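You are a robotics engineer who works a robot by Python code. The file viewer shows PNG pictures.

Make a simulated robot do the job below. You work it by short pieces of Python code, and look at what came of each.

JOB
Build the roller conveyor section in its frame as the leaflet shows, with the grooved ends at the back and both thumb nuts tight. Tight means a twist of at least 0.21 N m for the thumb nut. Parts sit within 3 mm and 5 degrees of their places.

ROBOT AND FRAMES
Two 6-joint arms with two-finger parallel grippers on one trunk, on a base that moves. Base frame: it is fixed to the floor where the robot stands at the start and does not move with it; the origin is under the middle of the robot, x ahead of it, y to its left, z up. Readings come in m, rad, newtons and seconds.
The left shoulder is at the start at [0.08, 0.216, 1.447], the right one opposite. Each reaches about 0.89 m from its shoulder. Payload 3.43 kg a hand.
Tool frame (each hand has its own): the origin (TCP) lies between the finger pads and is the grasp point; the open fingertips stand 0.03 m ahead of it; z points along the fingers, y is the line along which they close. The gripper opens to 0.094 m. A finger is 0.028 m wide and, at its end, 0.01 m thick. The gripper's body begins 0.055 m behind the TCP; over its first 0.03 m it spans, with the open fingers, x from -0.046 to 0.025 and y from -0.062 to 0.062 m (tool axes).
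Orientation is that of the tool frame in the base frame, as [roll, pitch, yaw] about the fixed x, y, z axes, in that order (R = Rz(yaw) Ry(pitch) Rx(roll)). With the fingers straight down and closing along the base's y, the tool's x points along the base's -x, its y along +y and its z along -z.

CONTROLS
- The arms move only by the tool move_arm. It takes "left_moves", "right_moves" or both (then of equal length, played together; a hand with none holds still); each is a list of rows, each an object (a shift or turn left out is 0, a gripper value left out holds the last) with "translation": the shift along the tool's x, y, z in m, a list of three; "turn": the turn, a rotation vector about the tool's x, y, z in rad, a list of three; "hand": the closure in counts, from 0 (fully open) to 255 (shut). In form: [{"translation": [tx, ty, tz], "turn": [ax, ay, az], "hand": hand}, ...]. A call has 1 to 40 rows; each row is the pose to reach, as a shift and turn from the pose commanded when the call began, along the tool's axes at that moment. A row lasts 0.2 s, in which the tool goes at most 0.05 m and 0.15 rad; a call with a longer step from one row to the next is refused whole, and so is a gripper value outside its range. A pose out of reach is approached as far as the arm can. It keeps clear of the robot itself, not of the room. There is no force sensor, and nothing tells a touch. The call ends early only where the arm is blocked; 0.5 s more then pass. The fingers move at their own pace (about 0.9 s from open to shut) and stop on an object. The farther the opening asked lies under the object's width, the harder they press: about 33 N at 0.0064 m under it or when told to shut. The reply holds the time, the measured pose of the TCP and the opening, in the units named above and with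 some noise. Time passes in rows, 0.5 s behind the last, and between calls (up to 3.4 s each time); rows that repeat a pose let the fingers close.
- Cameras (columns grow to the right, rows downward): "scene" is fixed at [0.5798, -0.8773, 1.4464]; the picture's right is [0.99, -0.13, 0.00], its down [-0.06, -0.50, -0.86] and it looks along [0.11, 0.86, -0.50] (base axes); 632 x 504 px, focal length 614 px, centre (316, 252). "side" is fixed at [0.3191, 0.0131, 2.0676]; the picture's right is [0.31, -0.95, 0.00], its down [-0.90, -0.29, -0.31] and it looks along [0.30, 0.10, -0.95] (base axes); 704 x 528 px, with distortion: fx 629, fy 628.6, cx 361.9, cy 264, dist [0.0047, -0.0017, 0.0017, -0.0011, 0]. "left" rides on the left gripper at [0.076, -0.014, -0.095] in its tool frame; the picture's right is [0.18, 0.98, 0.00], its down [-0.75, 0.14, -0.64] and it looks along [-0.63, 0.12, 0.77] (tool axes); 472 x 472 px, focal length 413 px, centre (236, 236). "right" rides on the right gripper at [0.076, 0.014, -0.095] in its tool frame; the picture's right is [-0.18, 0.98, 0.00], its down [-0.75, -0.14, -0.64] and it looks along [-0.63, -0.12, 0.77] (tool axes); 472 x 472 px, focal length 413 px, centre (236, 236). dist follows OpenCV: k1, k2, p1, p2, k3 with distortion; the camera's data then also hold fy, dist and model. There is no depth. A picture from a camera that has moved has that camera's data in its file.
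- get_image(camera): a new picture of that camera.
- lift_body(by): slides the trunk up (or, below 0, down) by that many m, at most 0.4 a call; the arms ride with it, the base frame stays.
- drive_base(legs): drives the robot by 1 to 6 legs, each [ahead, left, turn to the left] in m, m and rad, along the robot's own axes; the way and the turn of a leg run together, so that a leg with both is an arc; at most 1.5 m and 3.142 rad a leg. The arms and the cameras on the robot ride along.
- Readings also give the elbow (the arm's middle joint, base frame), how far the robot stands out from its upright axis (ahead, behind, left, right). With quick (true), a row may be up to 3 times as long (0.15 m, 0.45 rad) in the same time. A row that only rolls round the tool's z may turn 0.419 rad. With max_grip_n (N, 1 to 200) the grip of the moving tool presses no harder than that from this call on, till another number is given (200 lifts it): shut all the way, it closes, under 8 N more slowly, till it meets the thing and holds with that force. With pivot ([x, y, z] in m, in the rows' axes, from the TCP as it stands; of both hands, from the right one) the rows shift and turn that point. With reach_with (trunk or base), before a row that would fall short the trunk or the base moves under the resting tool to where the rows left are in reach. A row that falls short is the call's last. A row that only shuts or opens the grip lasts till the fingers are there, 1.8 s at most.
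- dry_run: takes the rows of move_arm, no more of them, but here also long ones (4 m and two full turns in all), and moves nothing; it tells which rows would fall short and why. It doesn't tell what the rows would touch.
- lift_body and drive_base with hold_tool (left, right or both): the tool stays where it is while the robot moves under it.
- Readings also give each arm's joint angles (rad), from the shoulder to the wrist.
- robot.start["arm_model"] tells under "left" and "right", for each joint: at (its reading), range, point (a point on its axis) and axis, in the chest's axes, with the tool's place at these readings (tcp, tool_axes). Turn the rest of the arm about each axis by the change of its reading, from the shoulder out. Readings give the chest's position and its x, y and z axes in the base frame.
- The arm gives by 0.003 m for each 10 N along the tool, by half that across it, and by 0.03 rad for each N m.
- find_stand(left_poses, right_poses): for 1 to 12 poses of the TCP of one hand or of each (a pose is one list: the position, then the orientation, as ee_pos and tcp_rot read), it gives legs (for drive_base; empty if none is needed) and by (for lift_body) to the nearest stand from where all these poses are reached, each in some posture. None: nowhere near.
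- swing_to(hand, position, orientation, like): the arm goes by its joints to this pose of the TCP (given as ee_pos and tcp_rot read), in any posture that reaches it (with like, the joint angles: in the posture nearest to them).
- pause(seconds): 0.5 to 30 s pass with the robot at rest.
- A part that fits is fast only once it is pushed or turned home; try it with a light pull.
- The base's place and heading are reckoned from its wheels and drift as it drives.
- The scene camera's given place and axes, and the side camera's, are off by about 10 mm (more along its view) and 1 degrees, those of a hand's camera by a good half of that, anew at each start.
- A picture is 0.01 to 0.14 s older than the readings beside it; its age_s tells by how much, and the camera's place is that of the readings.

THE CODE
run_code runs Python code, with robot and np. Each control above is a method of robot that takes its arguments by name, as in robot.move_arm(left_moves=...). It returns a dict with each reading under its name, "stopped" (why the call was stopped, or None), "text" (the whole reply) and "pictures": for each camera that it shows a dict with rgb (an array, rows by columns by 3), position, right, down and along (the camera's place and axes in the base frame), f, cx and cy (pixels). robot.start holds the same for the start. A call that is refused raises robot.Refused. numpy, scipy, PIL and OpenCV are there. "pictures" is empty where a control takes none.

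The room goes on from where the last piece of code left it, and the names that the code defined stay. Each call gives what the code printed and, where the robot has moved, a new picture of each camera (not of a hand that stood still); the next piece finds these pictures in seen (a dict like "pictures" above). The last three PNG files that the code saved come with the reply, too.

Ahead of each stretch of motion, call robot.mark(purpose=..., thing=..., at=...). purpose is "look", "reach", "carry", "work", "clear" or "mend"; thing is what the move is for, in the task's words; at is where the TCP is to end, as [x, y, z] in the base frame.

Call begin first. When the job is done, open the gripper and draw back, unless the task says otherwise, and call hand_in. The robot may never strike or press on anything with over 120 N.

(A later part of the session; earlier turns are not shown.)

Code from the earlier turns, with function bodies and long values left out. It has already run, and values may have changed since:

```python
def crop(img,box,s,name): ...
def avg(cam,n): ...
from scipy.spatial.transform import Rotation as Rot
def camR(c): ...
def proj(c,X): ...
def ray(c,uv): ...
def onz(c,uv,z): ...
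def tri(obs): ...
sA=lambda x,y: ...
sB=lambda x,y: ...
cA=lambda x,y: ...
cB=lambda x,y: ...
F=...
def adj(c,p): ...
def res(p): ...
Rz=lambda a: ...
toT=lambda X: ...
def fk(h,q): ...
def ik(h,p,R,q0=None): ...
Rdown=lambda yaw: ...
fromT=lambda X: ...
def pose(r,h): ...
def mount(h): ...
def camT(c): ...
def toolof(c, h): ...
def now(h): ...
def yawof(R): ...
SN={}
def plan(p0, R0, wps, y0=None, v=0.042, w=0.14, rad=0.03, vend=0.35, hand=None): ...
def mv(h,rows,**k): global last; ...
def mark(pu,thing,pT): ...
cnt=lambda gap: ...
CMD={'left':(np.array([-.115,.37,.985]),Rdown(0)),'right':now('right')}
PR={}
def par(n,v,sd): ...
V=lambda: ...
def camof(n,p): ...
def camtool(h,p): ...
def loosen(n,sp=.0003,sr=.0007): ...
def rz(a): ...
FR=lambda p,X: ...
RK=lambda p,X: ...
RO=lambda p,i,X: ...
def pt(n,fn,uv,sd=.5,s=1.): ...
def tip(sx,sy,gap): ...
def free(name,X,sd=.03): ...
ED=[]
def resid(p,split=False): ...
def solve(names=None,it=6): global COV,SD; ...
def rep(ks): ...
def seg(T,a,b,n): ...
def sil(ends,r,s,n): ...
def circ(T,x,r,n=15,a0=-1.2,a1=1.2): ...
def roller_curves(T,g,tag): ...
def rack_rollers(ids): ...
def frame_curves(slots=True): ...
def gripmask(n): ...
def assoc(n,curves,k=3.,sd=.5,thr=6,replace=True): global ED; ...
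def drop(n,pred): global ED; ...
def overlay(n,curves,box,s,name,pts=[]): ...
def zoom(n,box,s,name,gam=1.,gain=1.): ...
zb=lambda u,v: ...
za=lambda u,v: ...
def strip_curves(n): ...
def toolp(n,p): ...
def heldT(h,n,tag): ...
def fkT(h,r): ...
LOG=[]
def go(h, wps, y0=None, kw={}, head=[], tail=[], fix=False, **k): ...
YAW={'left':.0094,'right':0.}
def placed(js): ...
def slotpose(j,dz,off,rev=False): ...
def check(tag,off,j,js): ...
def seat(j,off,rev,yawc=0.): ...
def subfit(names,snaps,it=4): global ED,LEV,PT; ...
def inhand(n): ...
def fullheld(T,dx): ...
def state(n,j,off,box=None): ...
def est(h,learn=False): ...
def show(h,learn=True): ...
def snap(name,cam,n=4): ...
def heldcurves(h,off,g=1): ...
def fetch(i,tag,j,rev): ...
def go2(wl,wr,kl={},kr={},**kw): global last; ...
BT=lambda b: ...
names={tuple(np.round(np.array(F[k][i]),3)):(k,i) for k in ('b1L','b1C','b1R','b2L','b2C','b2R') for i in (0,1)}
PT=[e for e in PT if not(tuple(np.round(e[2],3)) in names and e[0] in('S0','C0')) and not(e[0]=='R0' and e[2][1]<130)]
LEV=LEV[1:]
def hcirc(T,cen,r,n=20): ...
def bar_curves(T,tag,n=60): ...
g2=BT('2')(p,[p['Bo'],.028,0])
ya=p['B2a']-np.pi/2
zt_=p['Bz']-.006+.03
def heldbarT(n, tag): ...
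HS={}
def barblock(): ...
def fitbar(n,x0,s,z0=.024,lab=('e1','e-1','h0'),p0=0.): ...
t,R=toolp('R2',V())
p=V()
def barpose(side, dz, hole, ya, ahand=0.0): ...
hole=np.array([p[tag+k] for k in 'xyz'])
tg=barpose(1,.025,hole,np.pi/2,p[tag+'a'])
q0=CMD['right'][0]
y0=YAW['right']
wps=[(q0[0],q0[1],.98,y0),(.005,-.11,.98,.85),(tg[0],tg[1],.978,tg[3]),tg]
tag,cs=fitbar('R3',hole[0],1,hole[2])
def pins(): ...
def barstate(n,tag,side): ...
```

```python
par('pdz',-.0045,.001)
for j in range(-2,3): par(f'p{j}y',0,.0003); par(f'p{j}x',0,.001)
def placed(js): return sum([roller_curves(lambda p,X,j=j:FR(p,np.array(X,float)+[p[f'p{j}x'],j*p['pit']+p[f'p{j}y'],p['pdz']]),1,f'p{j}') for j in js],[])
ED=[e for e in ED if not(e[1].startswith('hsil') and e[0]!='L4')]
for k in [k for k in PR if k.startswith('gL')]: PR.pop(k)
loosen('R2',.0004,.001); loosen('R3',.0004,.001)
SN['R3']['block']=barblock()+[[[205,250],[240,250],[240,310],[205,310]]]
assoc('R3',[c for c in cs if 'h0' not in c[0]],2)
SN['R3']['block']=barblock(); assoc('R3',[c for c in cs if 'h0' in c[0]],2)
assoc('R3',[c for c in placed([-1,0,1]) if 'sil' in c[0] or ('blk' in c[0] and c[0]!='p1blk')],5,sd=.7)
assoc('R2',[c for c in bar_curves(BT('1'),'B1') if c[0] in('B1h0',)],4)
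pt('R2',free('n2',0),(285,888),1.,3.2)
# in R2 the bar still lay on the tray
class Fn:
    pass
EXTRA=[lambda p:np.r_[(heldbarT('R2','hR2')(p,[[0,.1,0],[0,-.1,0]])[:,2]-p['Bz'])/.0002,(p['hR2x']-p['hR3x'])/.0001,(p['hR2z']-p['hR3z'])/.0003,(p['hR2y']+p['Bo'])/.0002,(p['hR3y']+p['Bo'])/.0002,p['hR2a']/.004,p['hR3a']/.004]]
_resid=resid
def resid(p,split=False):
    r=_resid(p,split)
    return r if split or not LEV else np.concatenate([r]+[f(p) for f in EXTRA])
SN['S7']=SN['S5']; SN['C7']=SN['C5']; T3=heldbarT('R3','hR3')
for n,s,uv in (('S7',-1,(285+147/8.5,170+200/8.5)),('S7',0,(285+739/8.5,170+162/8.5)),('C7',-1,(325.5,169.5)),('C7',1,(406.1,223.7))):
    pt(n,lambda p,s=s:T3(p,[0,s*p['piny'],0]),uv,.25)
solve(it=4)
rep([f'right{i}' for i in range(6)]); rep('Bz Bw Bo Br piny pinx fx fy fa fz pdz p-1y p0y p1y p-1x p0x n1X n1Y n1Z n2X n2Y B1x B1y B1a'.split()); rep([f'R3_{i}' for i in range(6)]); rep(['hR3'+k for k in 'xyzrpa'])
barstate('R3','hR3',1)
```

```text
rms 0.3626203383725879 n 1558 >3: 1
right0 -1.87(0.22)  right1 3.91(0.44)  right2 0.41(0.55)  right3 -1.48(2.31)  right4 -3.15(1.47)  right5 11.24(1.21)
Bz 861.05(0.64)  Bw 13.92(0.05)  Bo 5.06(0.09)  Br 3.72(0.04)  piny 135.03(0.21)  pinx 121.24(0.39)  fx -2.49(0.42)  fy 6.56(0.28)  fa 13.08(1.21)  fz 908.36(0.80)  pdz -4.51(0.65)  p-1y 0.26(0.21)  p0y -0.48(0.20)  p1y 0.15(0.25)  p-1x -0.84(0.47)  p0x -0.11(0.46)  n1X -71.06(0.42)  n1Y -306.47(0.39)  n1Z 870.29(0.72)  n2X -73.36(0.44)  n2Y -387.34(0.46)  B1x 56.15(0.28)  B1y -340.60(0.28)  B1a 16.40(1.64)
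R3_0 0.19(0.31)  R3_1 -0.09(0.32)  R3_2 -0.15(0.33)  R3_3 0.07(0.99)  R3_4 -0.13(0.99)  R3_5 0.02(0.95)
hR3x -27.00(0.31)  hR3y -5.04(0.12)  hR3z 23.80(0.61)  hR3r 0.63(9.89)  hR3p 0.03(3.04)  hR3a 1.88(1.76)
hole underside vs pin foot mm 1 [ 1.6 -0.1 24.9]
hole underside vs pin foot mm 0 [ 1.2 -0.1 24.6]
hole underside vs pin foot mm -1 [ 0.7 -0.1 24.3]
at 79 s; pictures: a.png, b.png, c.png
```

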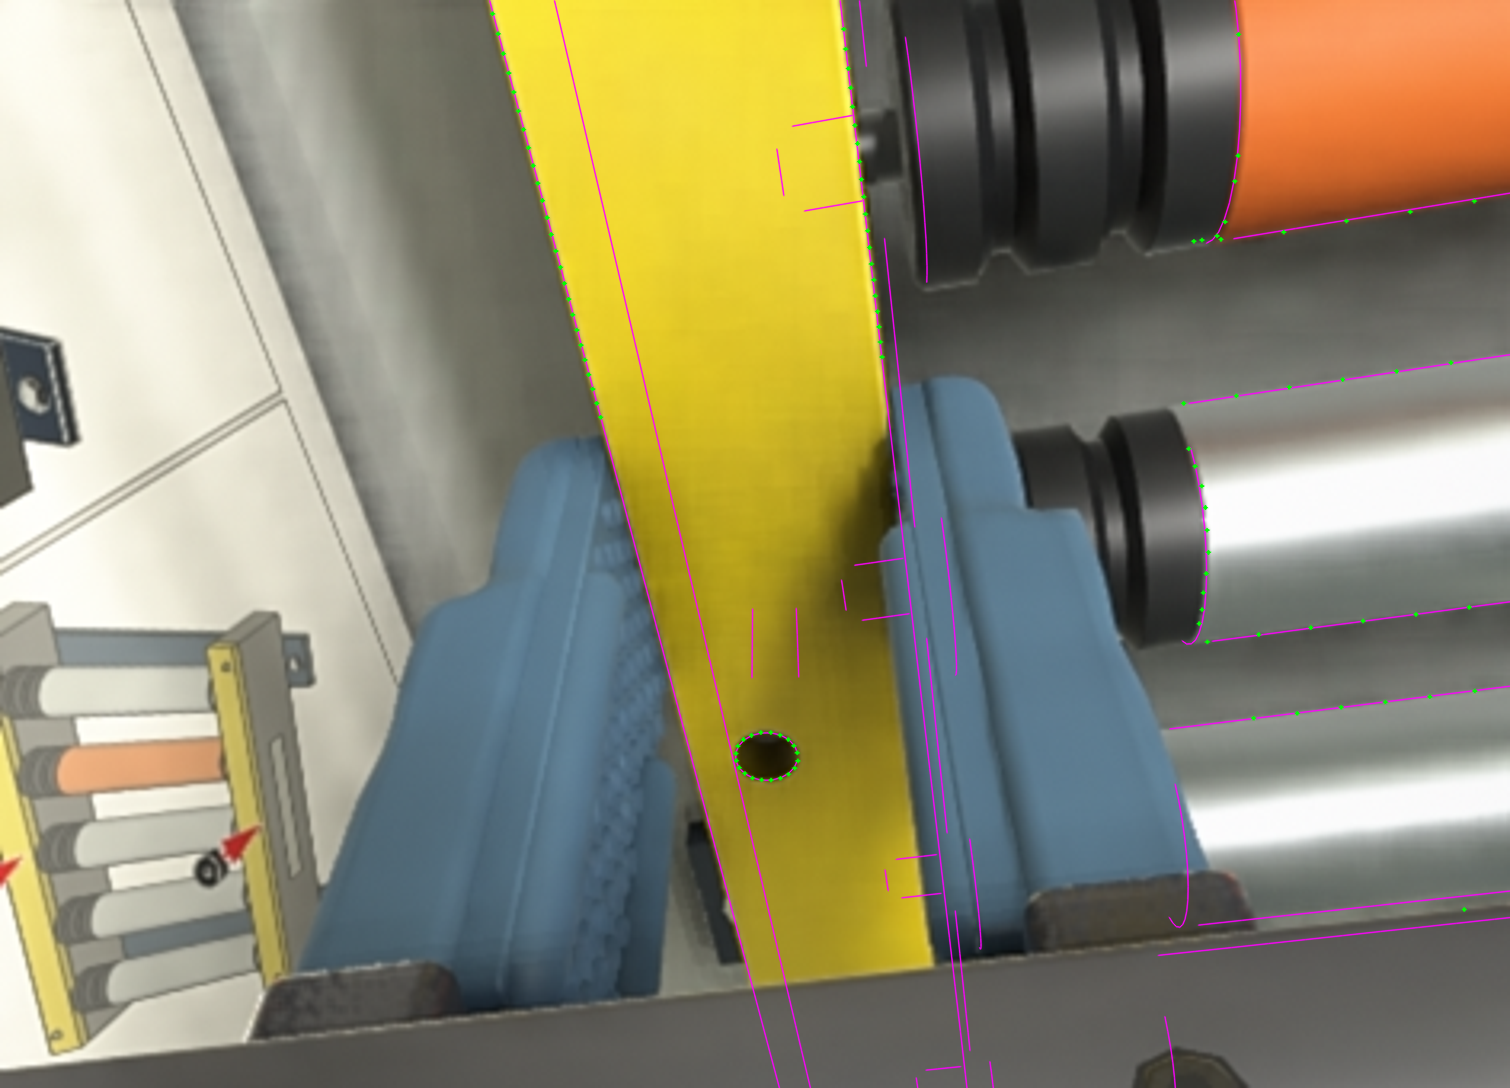

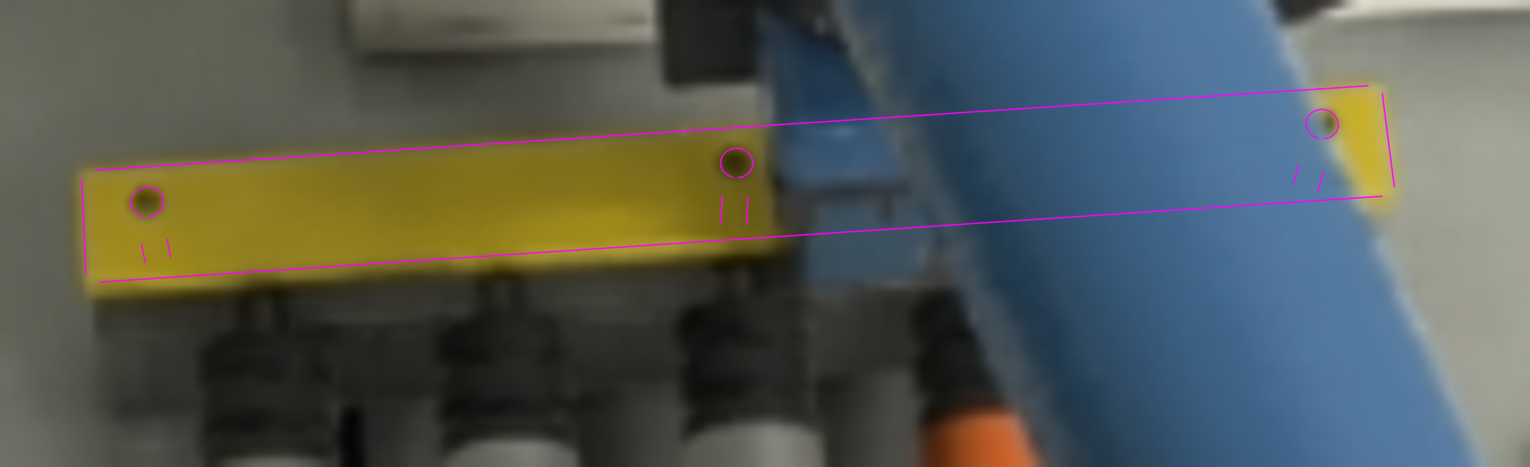

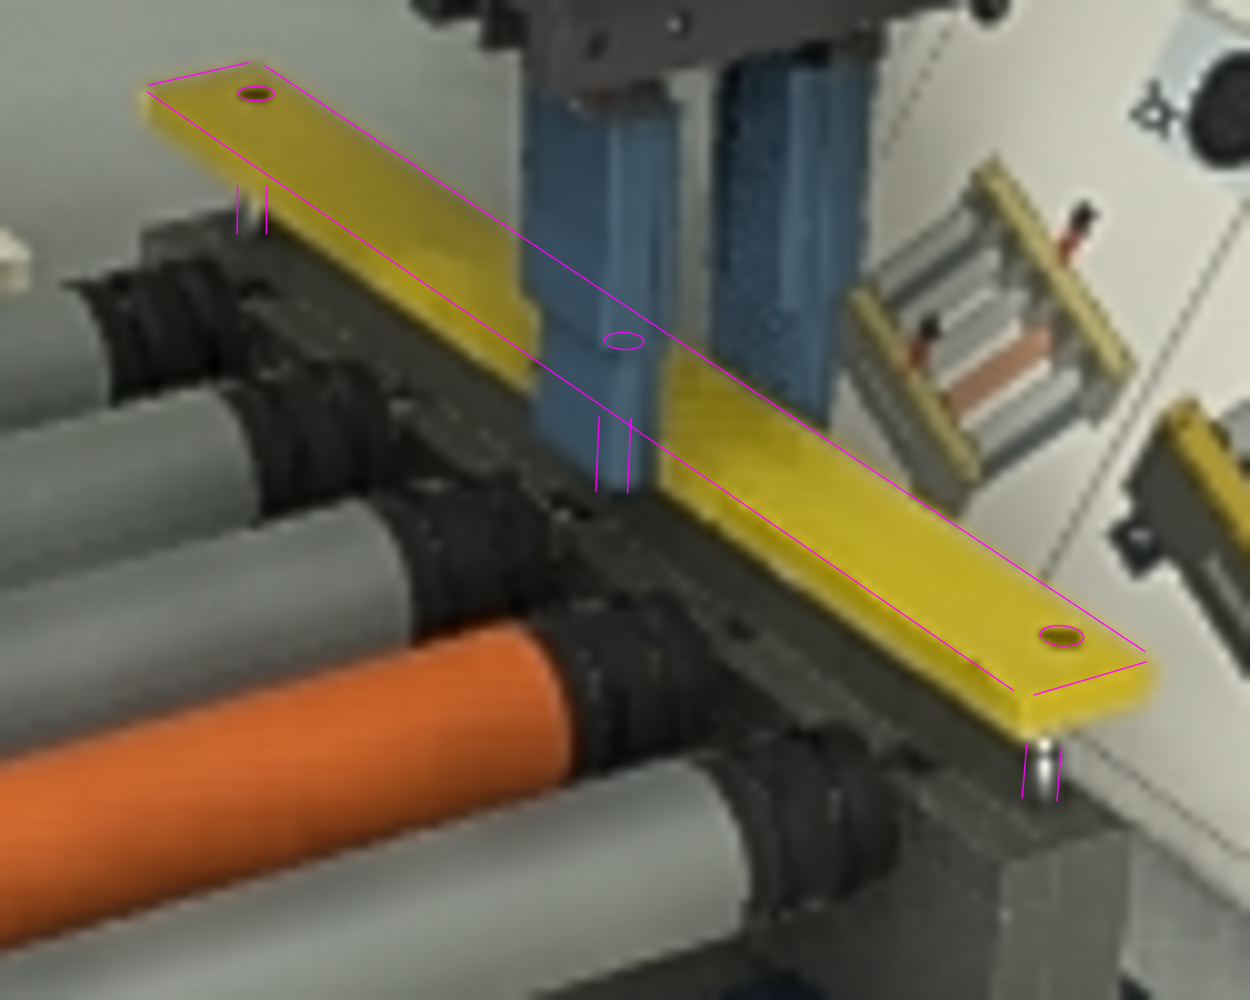

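```python
q0=CMD['right'][0].copy(); ya=YAW['right']-.003; base=q0+[-.0010,0,-.0246]   # underside on the rail
def lower(base,ya,steps,first=None):
    for i,dz in enumerate(steps):
        w=[np.r_[base+[0,0,dz],ya]]
        if i==0 and first: w=[np.r_[base+[0,0,first],ya]]+w
        pa,Ra=go('right',w,v=.004,rad=.001,vend=.5); e=LOG[-1][3]
        if e[2]>2.2 or np.abs(e[3:5]).max()>9: print('RESISTANCE at',dz); return False
    return True
ok=lower(base,ya,[.013,.0075],.021)
snap('R4','right'); tag,cs=fitbar('R4',-.027,1,.0238); barstate('R4',tag,1)
```

```text
rows 4 t 80.2 stopped None gap 0.0274 ee [ 0.114  -0.0185  0.9547] q [-0.333, 0.635, 0.0, 0.997, -0.003, -1.632, -1.251] chest z 1.4459
right T pos [ 0.1139 -0.0189  0.9538] yaw 1.5857 tilt [-0.0031 -0.0002]
  actual-cmd mm [0.52 0.08 0.41] rot mrad [-3.1 -0.2 -1.4]
rows 3 t 81.1 stopped None gap 0.0274 ee [ 0.1136 -0.0192  0.9472] q [-0.333, 0.635, 0.0, 0.979, -0.003, -1.613, -1.251] chest z 1.4459
right T pos [ 0.1137 -0.0192  0.9476] yaw 1.5859 tilt [-0.0023 -0.0013]
  actual-cmd mm [ 0.4  -0.18 -0.28] rot mrad [-2.3 -1.3 -1.2]
rms 0.7844138531959515 n 86 >3: 1
rms 0.45022048048943164 n 86 >3: 0
rms 0.3814126994889476 n 85 >3: 0
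hR4x -27.06(0.86)  hR4y -5.10(0.20)  hR4z 23.08(1.01)  hR4r -0.46(9.92)  hR4p -6.46(16.44)  hR4a 2.66(3.16)
hole underside vs pin foot mm 1 [-0.4 -0.2  7.5]
hole underside vs pin foot mm 0 [-0.3 -0.2  8.1]
hole underside vs pin foot mm -1 [-0.2 -0.2  8.6]
at 81 s; pictures: scene, right, side, a.png, b.png, c.png
```

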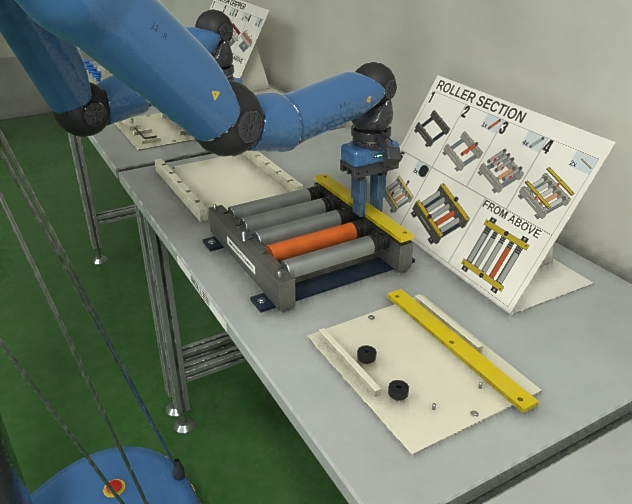

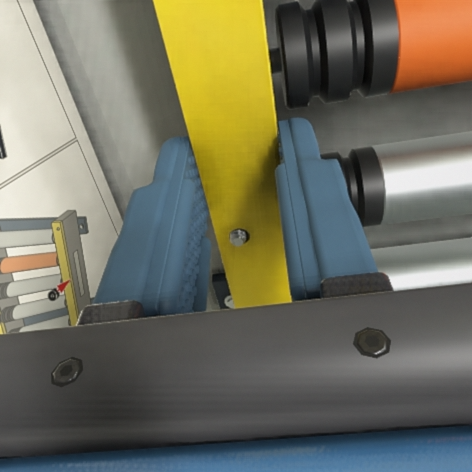

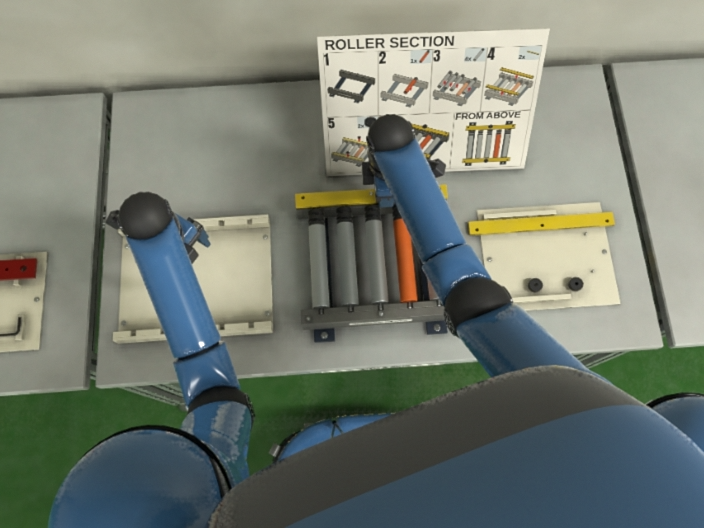

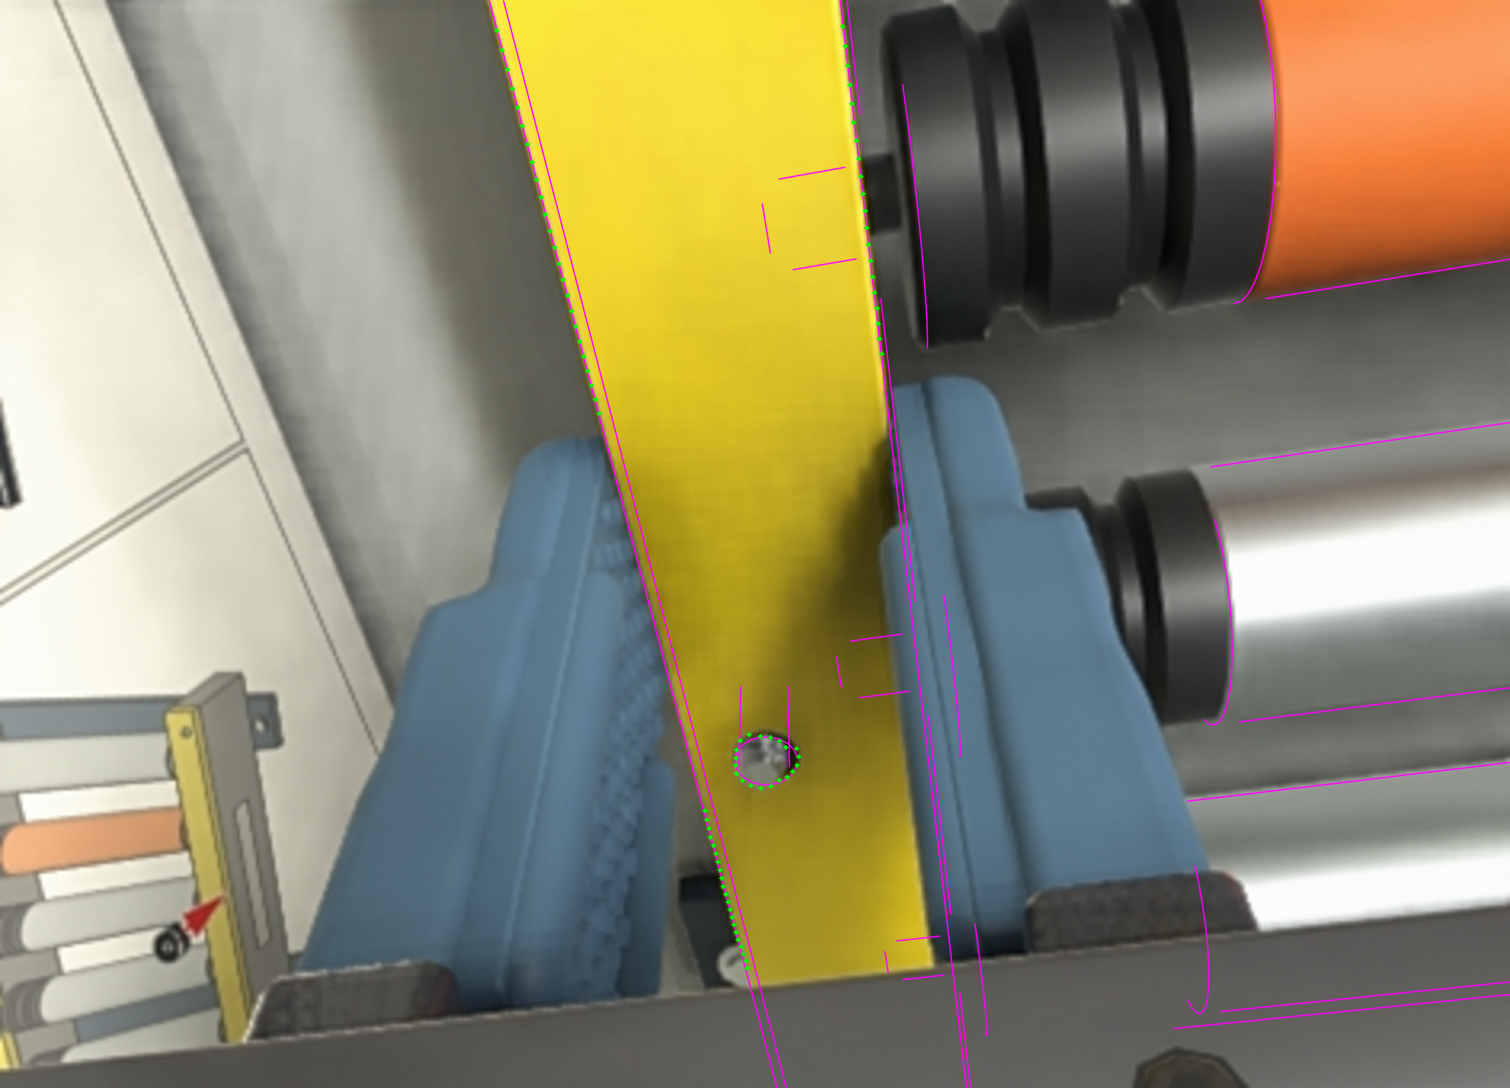

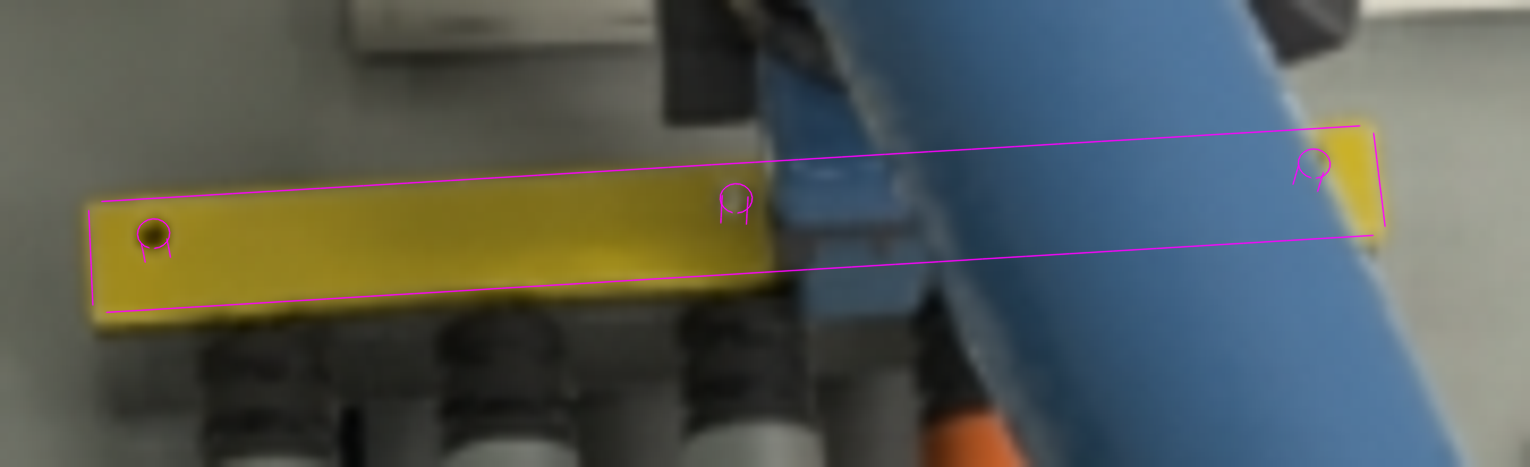

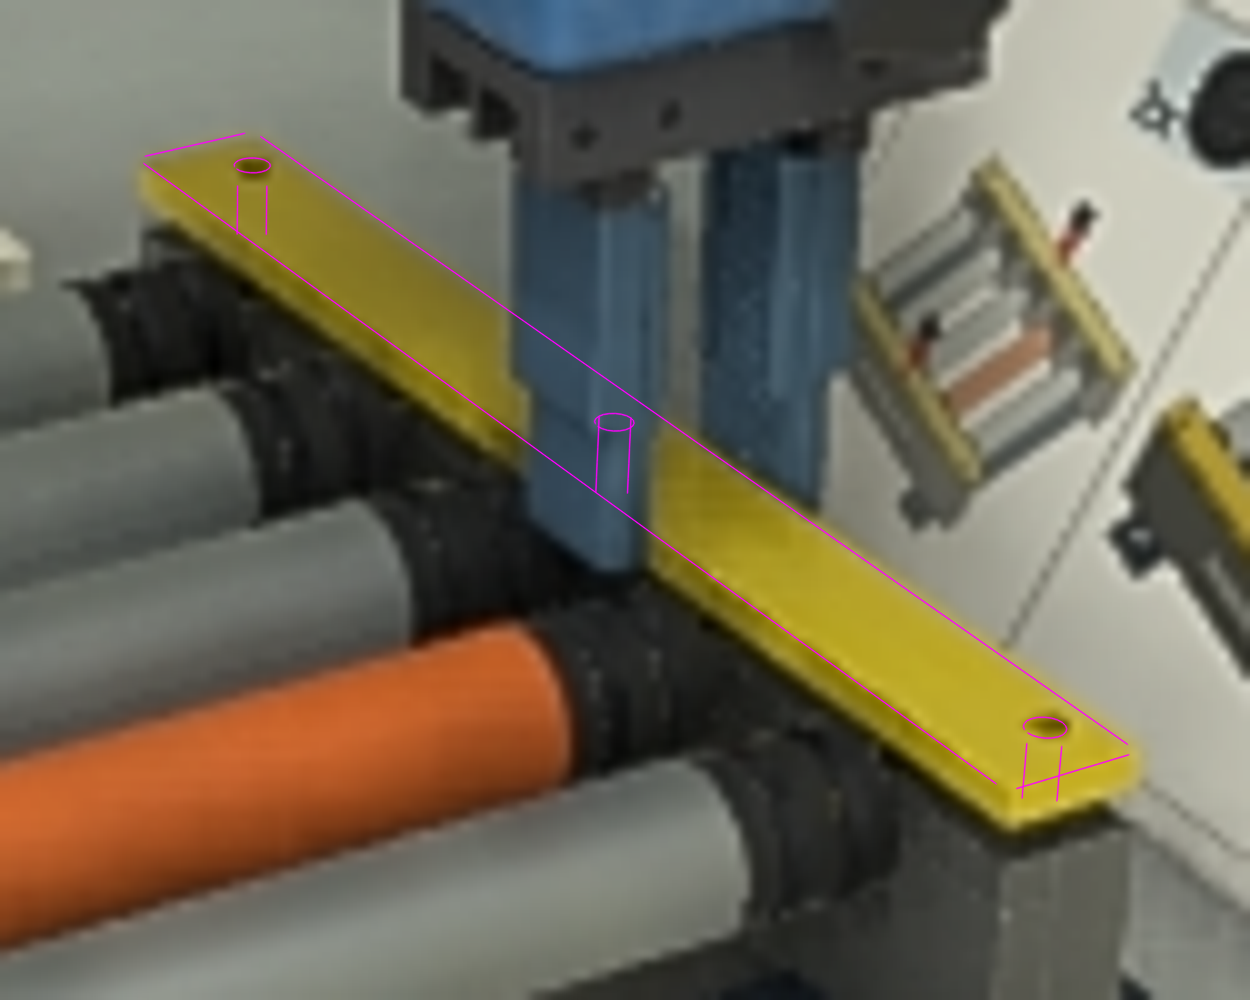

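```python
ok=lower(base,ya,[.002])
p=V()
for k,obs in {'pinB':[('S0',sB(909,341)),('C0',cB(1020,595)),('R0',(868/3,194/3))],'rib end':[('S0',sB(712,203)),('C0',cB(1008,398)),('R1',(1436/3.2,233/3.2))]}.items():
    X,e=tri([(camof(n,p),uv) for n,uv in obs]); print(k,X,(X-BT('1')(p,[0,0,0]))@rz(p['B1a']),np.round(e,4))
if ok:
    q0=CMD['right'][0]; mark('clear','yellow bar',(q0[0],q0[1],.975)); mv('right',[{'hand':cnt(.046)}])
    g1=BT('1')(p,[p['Bo'],-.057,0]); y1=p['B1a']+np.pi/2
    mark('reach','far yellow bar',(g1[0],g1[1],.8865))
    go('right',[(q0[0],q0[1],.975,ya),(g1[0],g1[1],.97,y1),(g1[0],g1[1],.925,y1)],rad=.03,vend=.25)
    snap('R5','right'); overlay('R5',bar_curves(BT('1'),'B1'),(0,0,472,340),3.2,'a.png')
    C5,_=avg('scene',4); S5,_=avg('side',4); SN['C5']=dict(camT(C5),cam='scene'); SN['S5']=dict(camT(S5),cam='side')
    def onrail(side): return lambda p,X:FR(p,np.array(X,float)*[-side,-side,1]+[side*p['pinx'],0,p['Bt']])
    overlay('S5',bar_curves(onrail(1),'x',20)+pins(),(285,170,465,225),8.5,'b.png')
```

```text
rows 3 t 81.9 stopped None gap 0.0274 ee [ 0.1141 -0.0193  0.9443] q [-0.333, 0.635, 0.0, 0.969, -0.002, -1.599, -1.251] chest z 1.4459
right T pos [ 0.1141 -0.019   0.9445] yaw 1.5860 tilt [-0.0009 -0.0043]
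  actual-cmd mm [ 0.76 -0.03  2.1 ] rot mrad [-0.9 -4.3 -1.2]
pinB [ 0.0341 -0.4268  0.8592] [-0.0235 -0.0859 -0.0018] [0.001  0.0008 0.0012]
rib end [ 0.0785 -0.3721  0.8649] [ 0.0218 -0.0319  0.0038] [0.0008 0.0001 0.0007]
rows 1 t 83.0 stopped None gap 0.0463 ee [ 0.1113 -0.0214  0.944 ] q [-0.332, 0.628, 0.0, 0.976, -0.002, -1.602, -1.253] chest z 1.4472
rows 13 t 85.9 stopped None gap 0.0463 ee [ 0.0606 -0.3983  0.9265] q [0.386, 0.475, 0.0, 1.182, 0.0, -1.653, -1.97] chest z 1.4472
right T pos [ 0.0618 -0.3986  0.9272] yaw 1.5856 tilt [-0.0019 -0.0032]
  actual-cmd mm [-0.34 -1.07  2.19] rot mrad [-1.9 -3.2 -1.6]
at 86 s; pictures: scene, right, side, a.png, b.png
```

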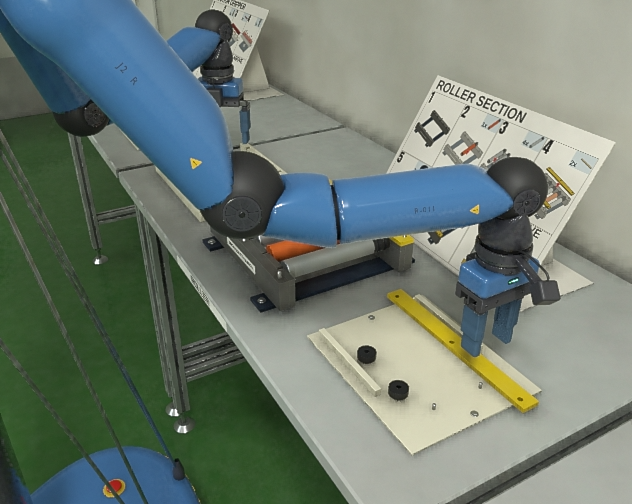

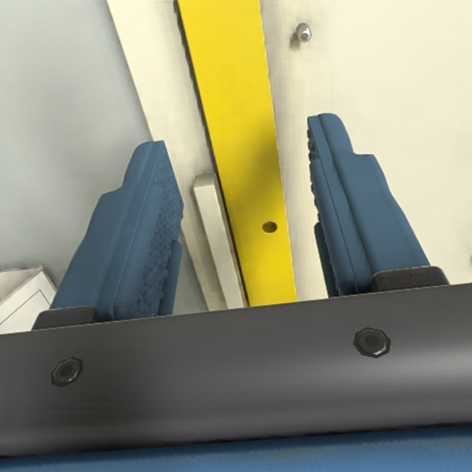

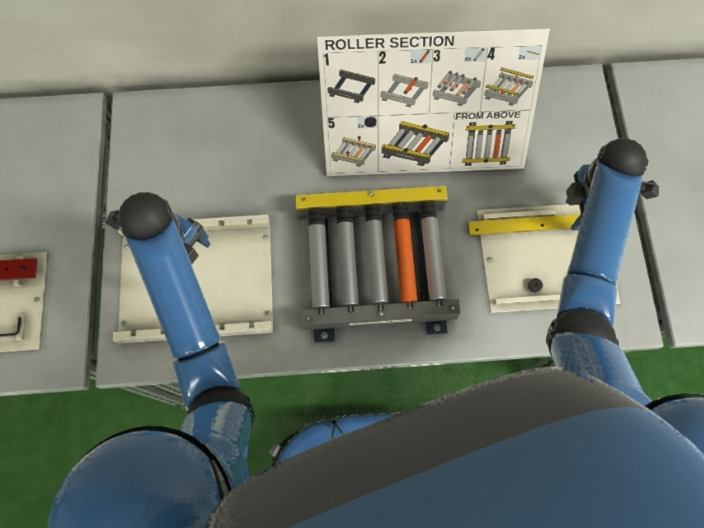

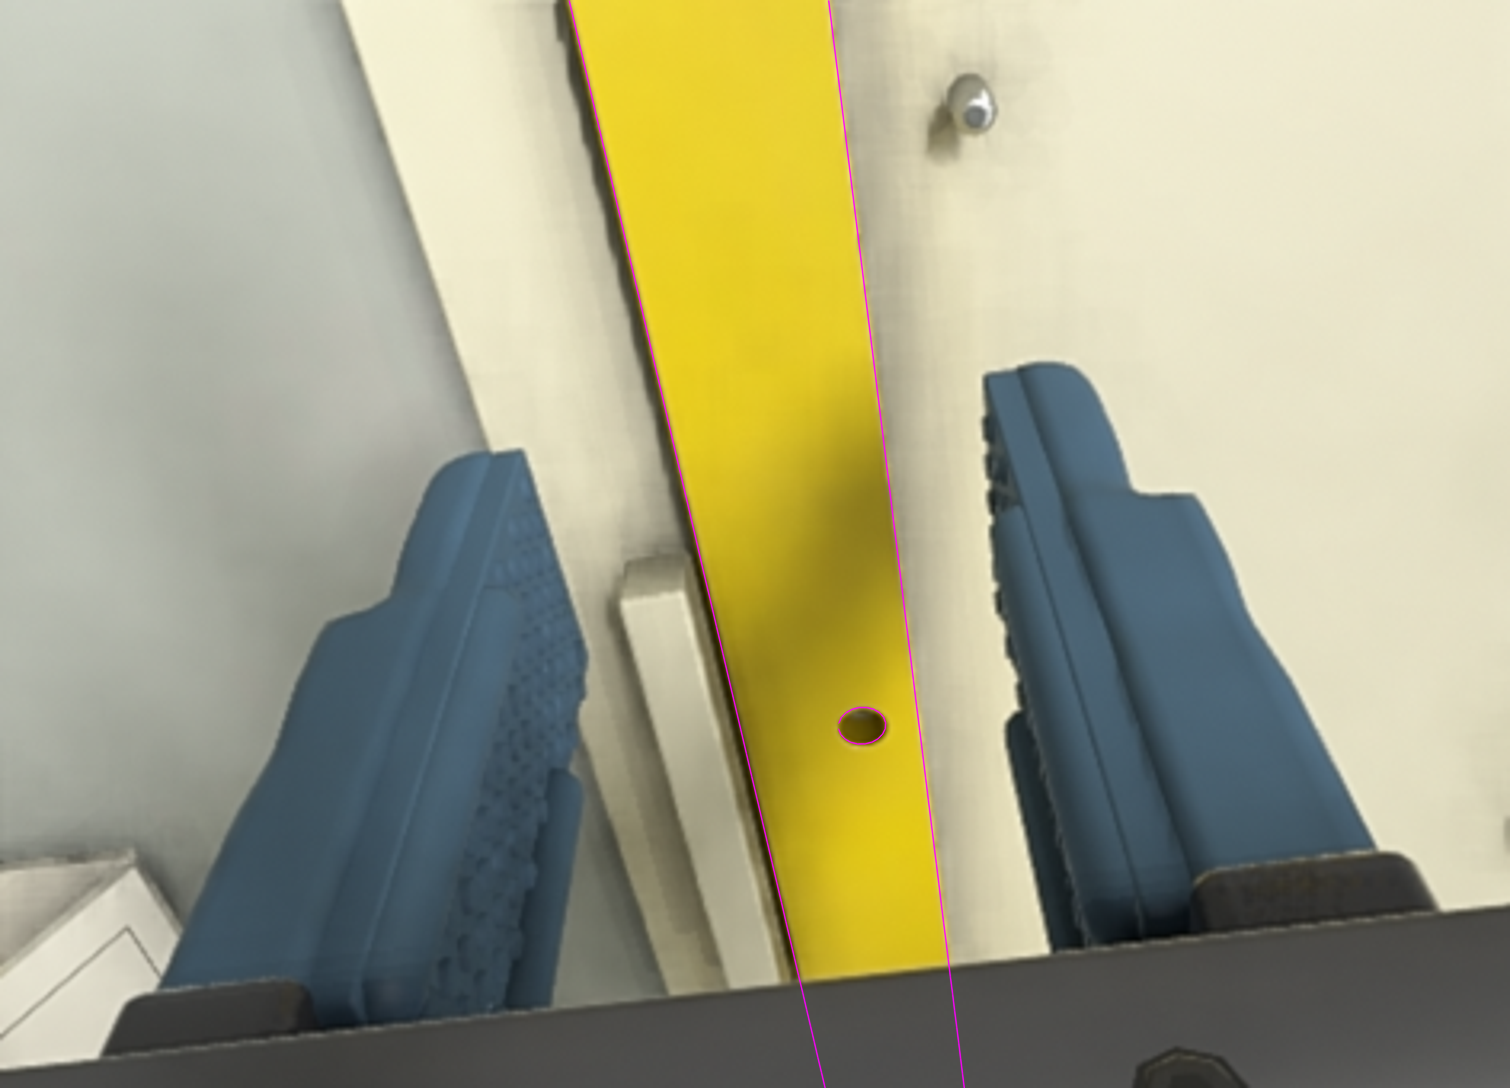

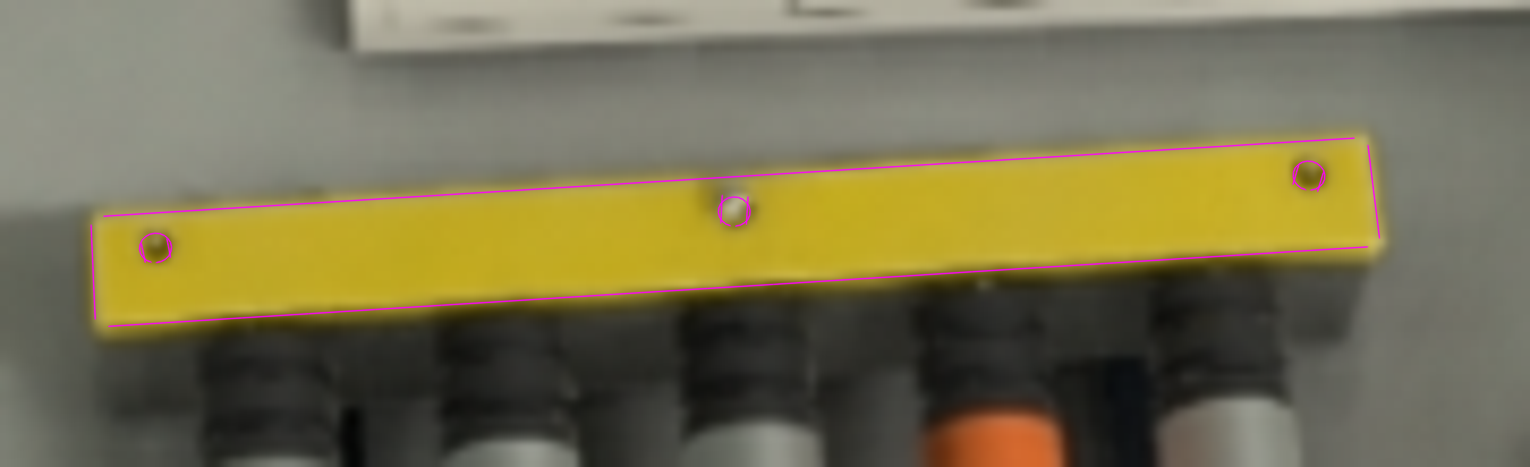

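```python
p=V(); zt_=p['Bz']-.0047+.03
pa,Ra=go('right',[(g1[0],g1[1]+.0005,zt_-.0014,y1)],v=.015,vend=.2)
print('tip below bar top mm',(p['Bz']-(pa[2]-.03))*1e3)
if .0037<p['Bz']-(pa[2]-.03)<.0062:
    mv('right',[{'hand':255}]); show('right')
snap('R6','right'); t,R=toolp('R6',V()); hole=R.T@(BT('1')(V(),[0,0,0])-t); print(hole)
overlay('R6',bar_curves(BT('1'),'B1'),(0,0,472,340),3.2,'a.png')
```

```text
rows 5 t 87.1 stopped None gap 0.0463 ee [ 0.0608 -0.3961  0.8843] q [0.38, 0.485, 0.0, 1.033, 0.0, -1.518, -1.965] chest z 1.4472
right T pos [ 0.061  -0.3952  0.8846] yaw 1.5865 tilt [0.0003 0.0001]
  actual-cmd mm [-1.12  1.77 -0.36] rot mrad [ 0.3  0.1 -0.7]
tip below bar top mm 6.45578159763549
[-0.0547  0.004   0.0236]
at 87 s; pictures: scene, right, side, a.png
```

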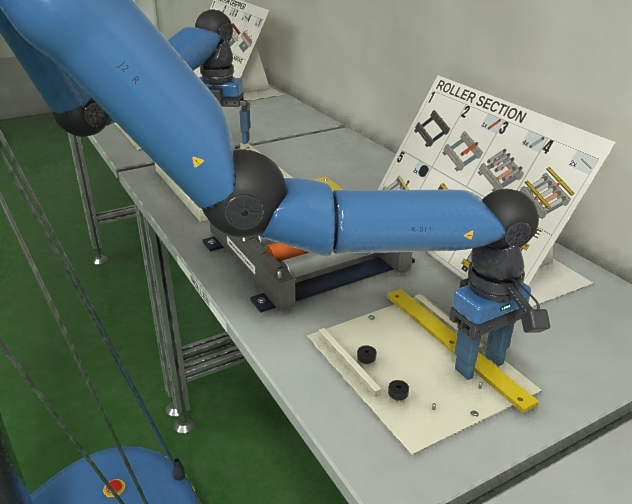

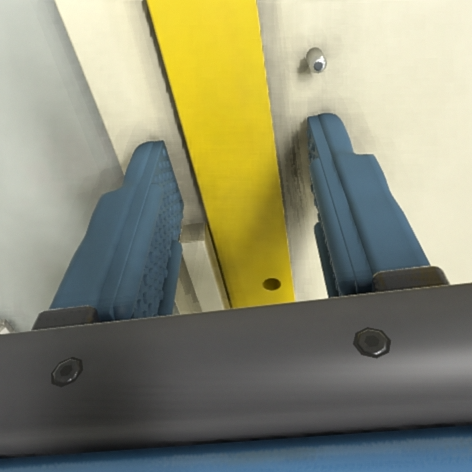

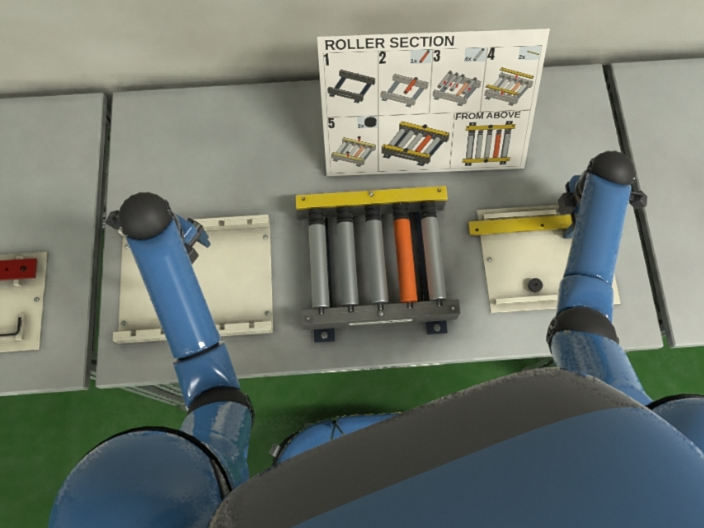

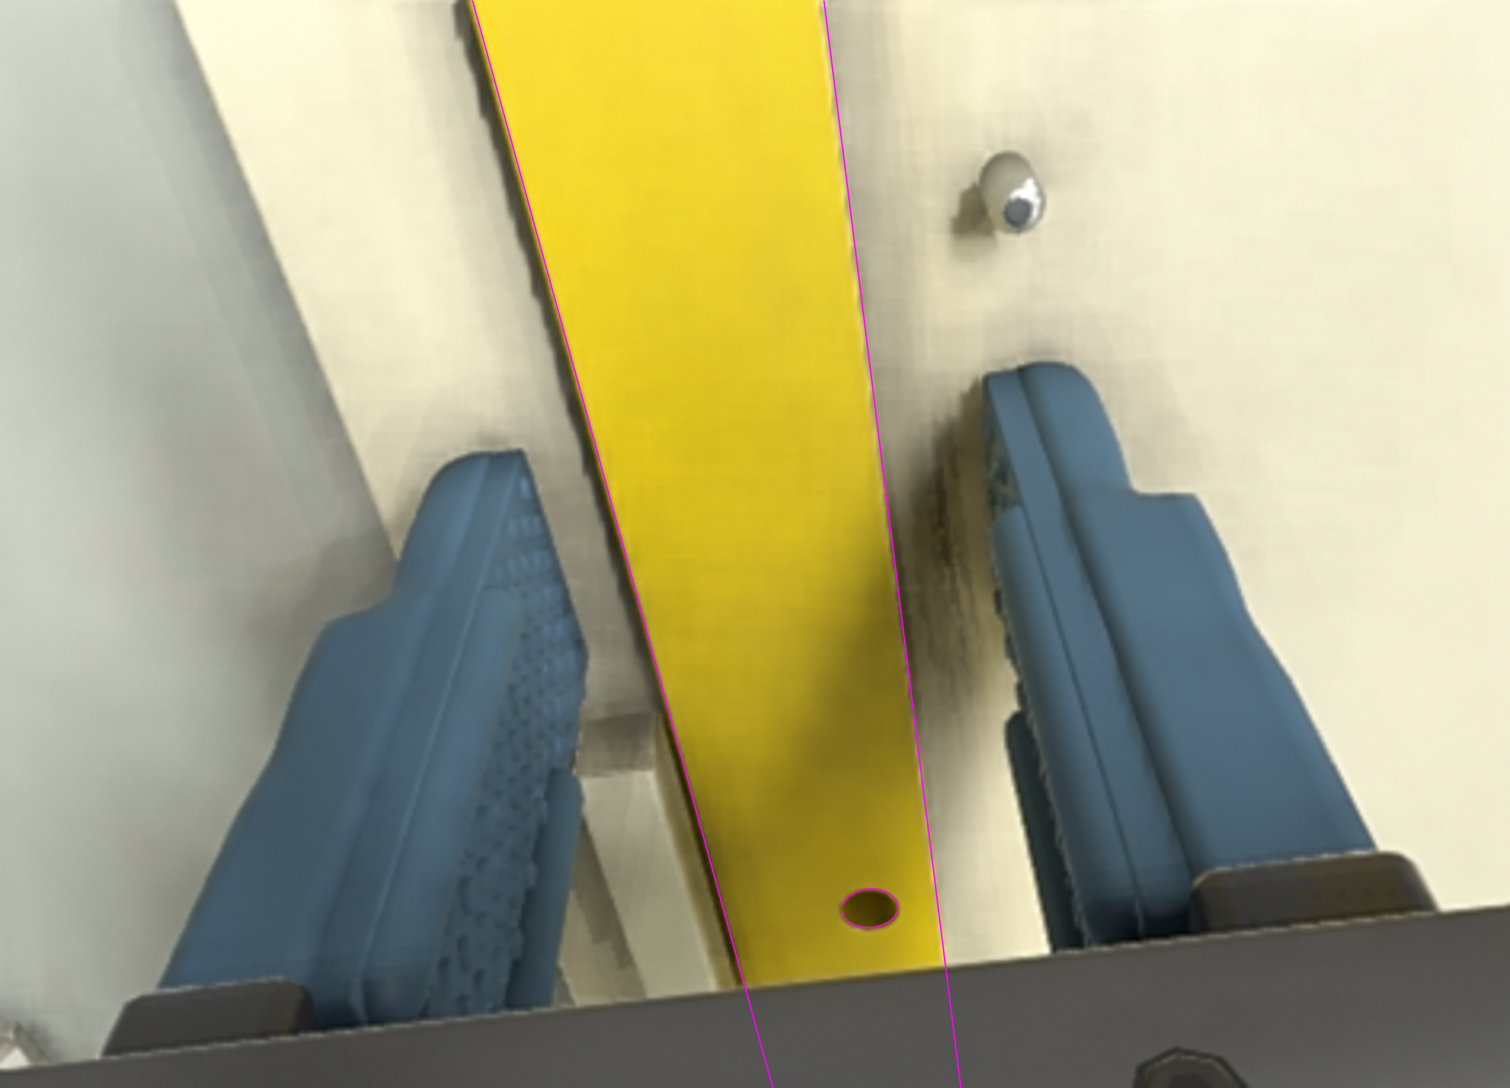

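```python
q0=CMD['right'][0].copy()
pa,Ra=go('right',[(q0[0]+.0006,q0[1],q0[2]+.0021,y1)],v=.004,tail=[255])
print('tip below bar top mm',(p['Bz']-(pa[2]-.03))*1e3)
snap('R7','right'); t,R=toolp('R7',V()); hole=R.T@(BT('1')(V(),[0,0,0])-t); print(hole)
tag,cs=fitbar('R7',hole[0],-1,hole[2]); overlay('R7',cs,(0,0,472,340),3.2,'a.png')
```

```text
rows 3 t 88.9 stopped None gap 0.0274 ee [ 0.062  -0.3979  0.8894] q [0.382, 0.49, 0.0, 1.037, 0.0, -1.525, -1.967] chest z 1.4473
right T pos [ 0.0627 -0.397   0.8889] yaw 1.5863 tilt [-0.0007 -0.001 ]
  actual-cmd mm [-0.06 -0.03  1.82] rot mrad [-0.7 -1.  -0.9]
tip below bar top mm 2.1771497215273827
[-0.0566  0.0057  0.0278]
rms 0.42192127237827337 n 90 >3: 0
rms 0.413623905254018 n 87 >3: 0
rms 0.41240850424938363 n 87 >3: 0
hR7x -53.64(1.02)  hR7y 5.04(0.17)  hR7z 24.26(0.96)  hR7r 3.57(9.89)  hR7p -33.77(12.37)  hR7a -0.79(2.03)
at 89 s; pictures: scene, right, side, a.png
```

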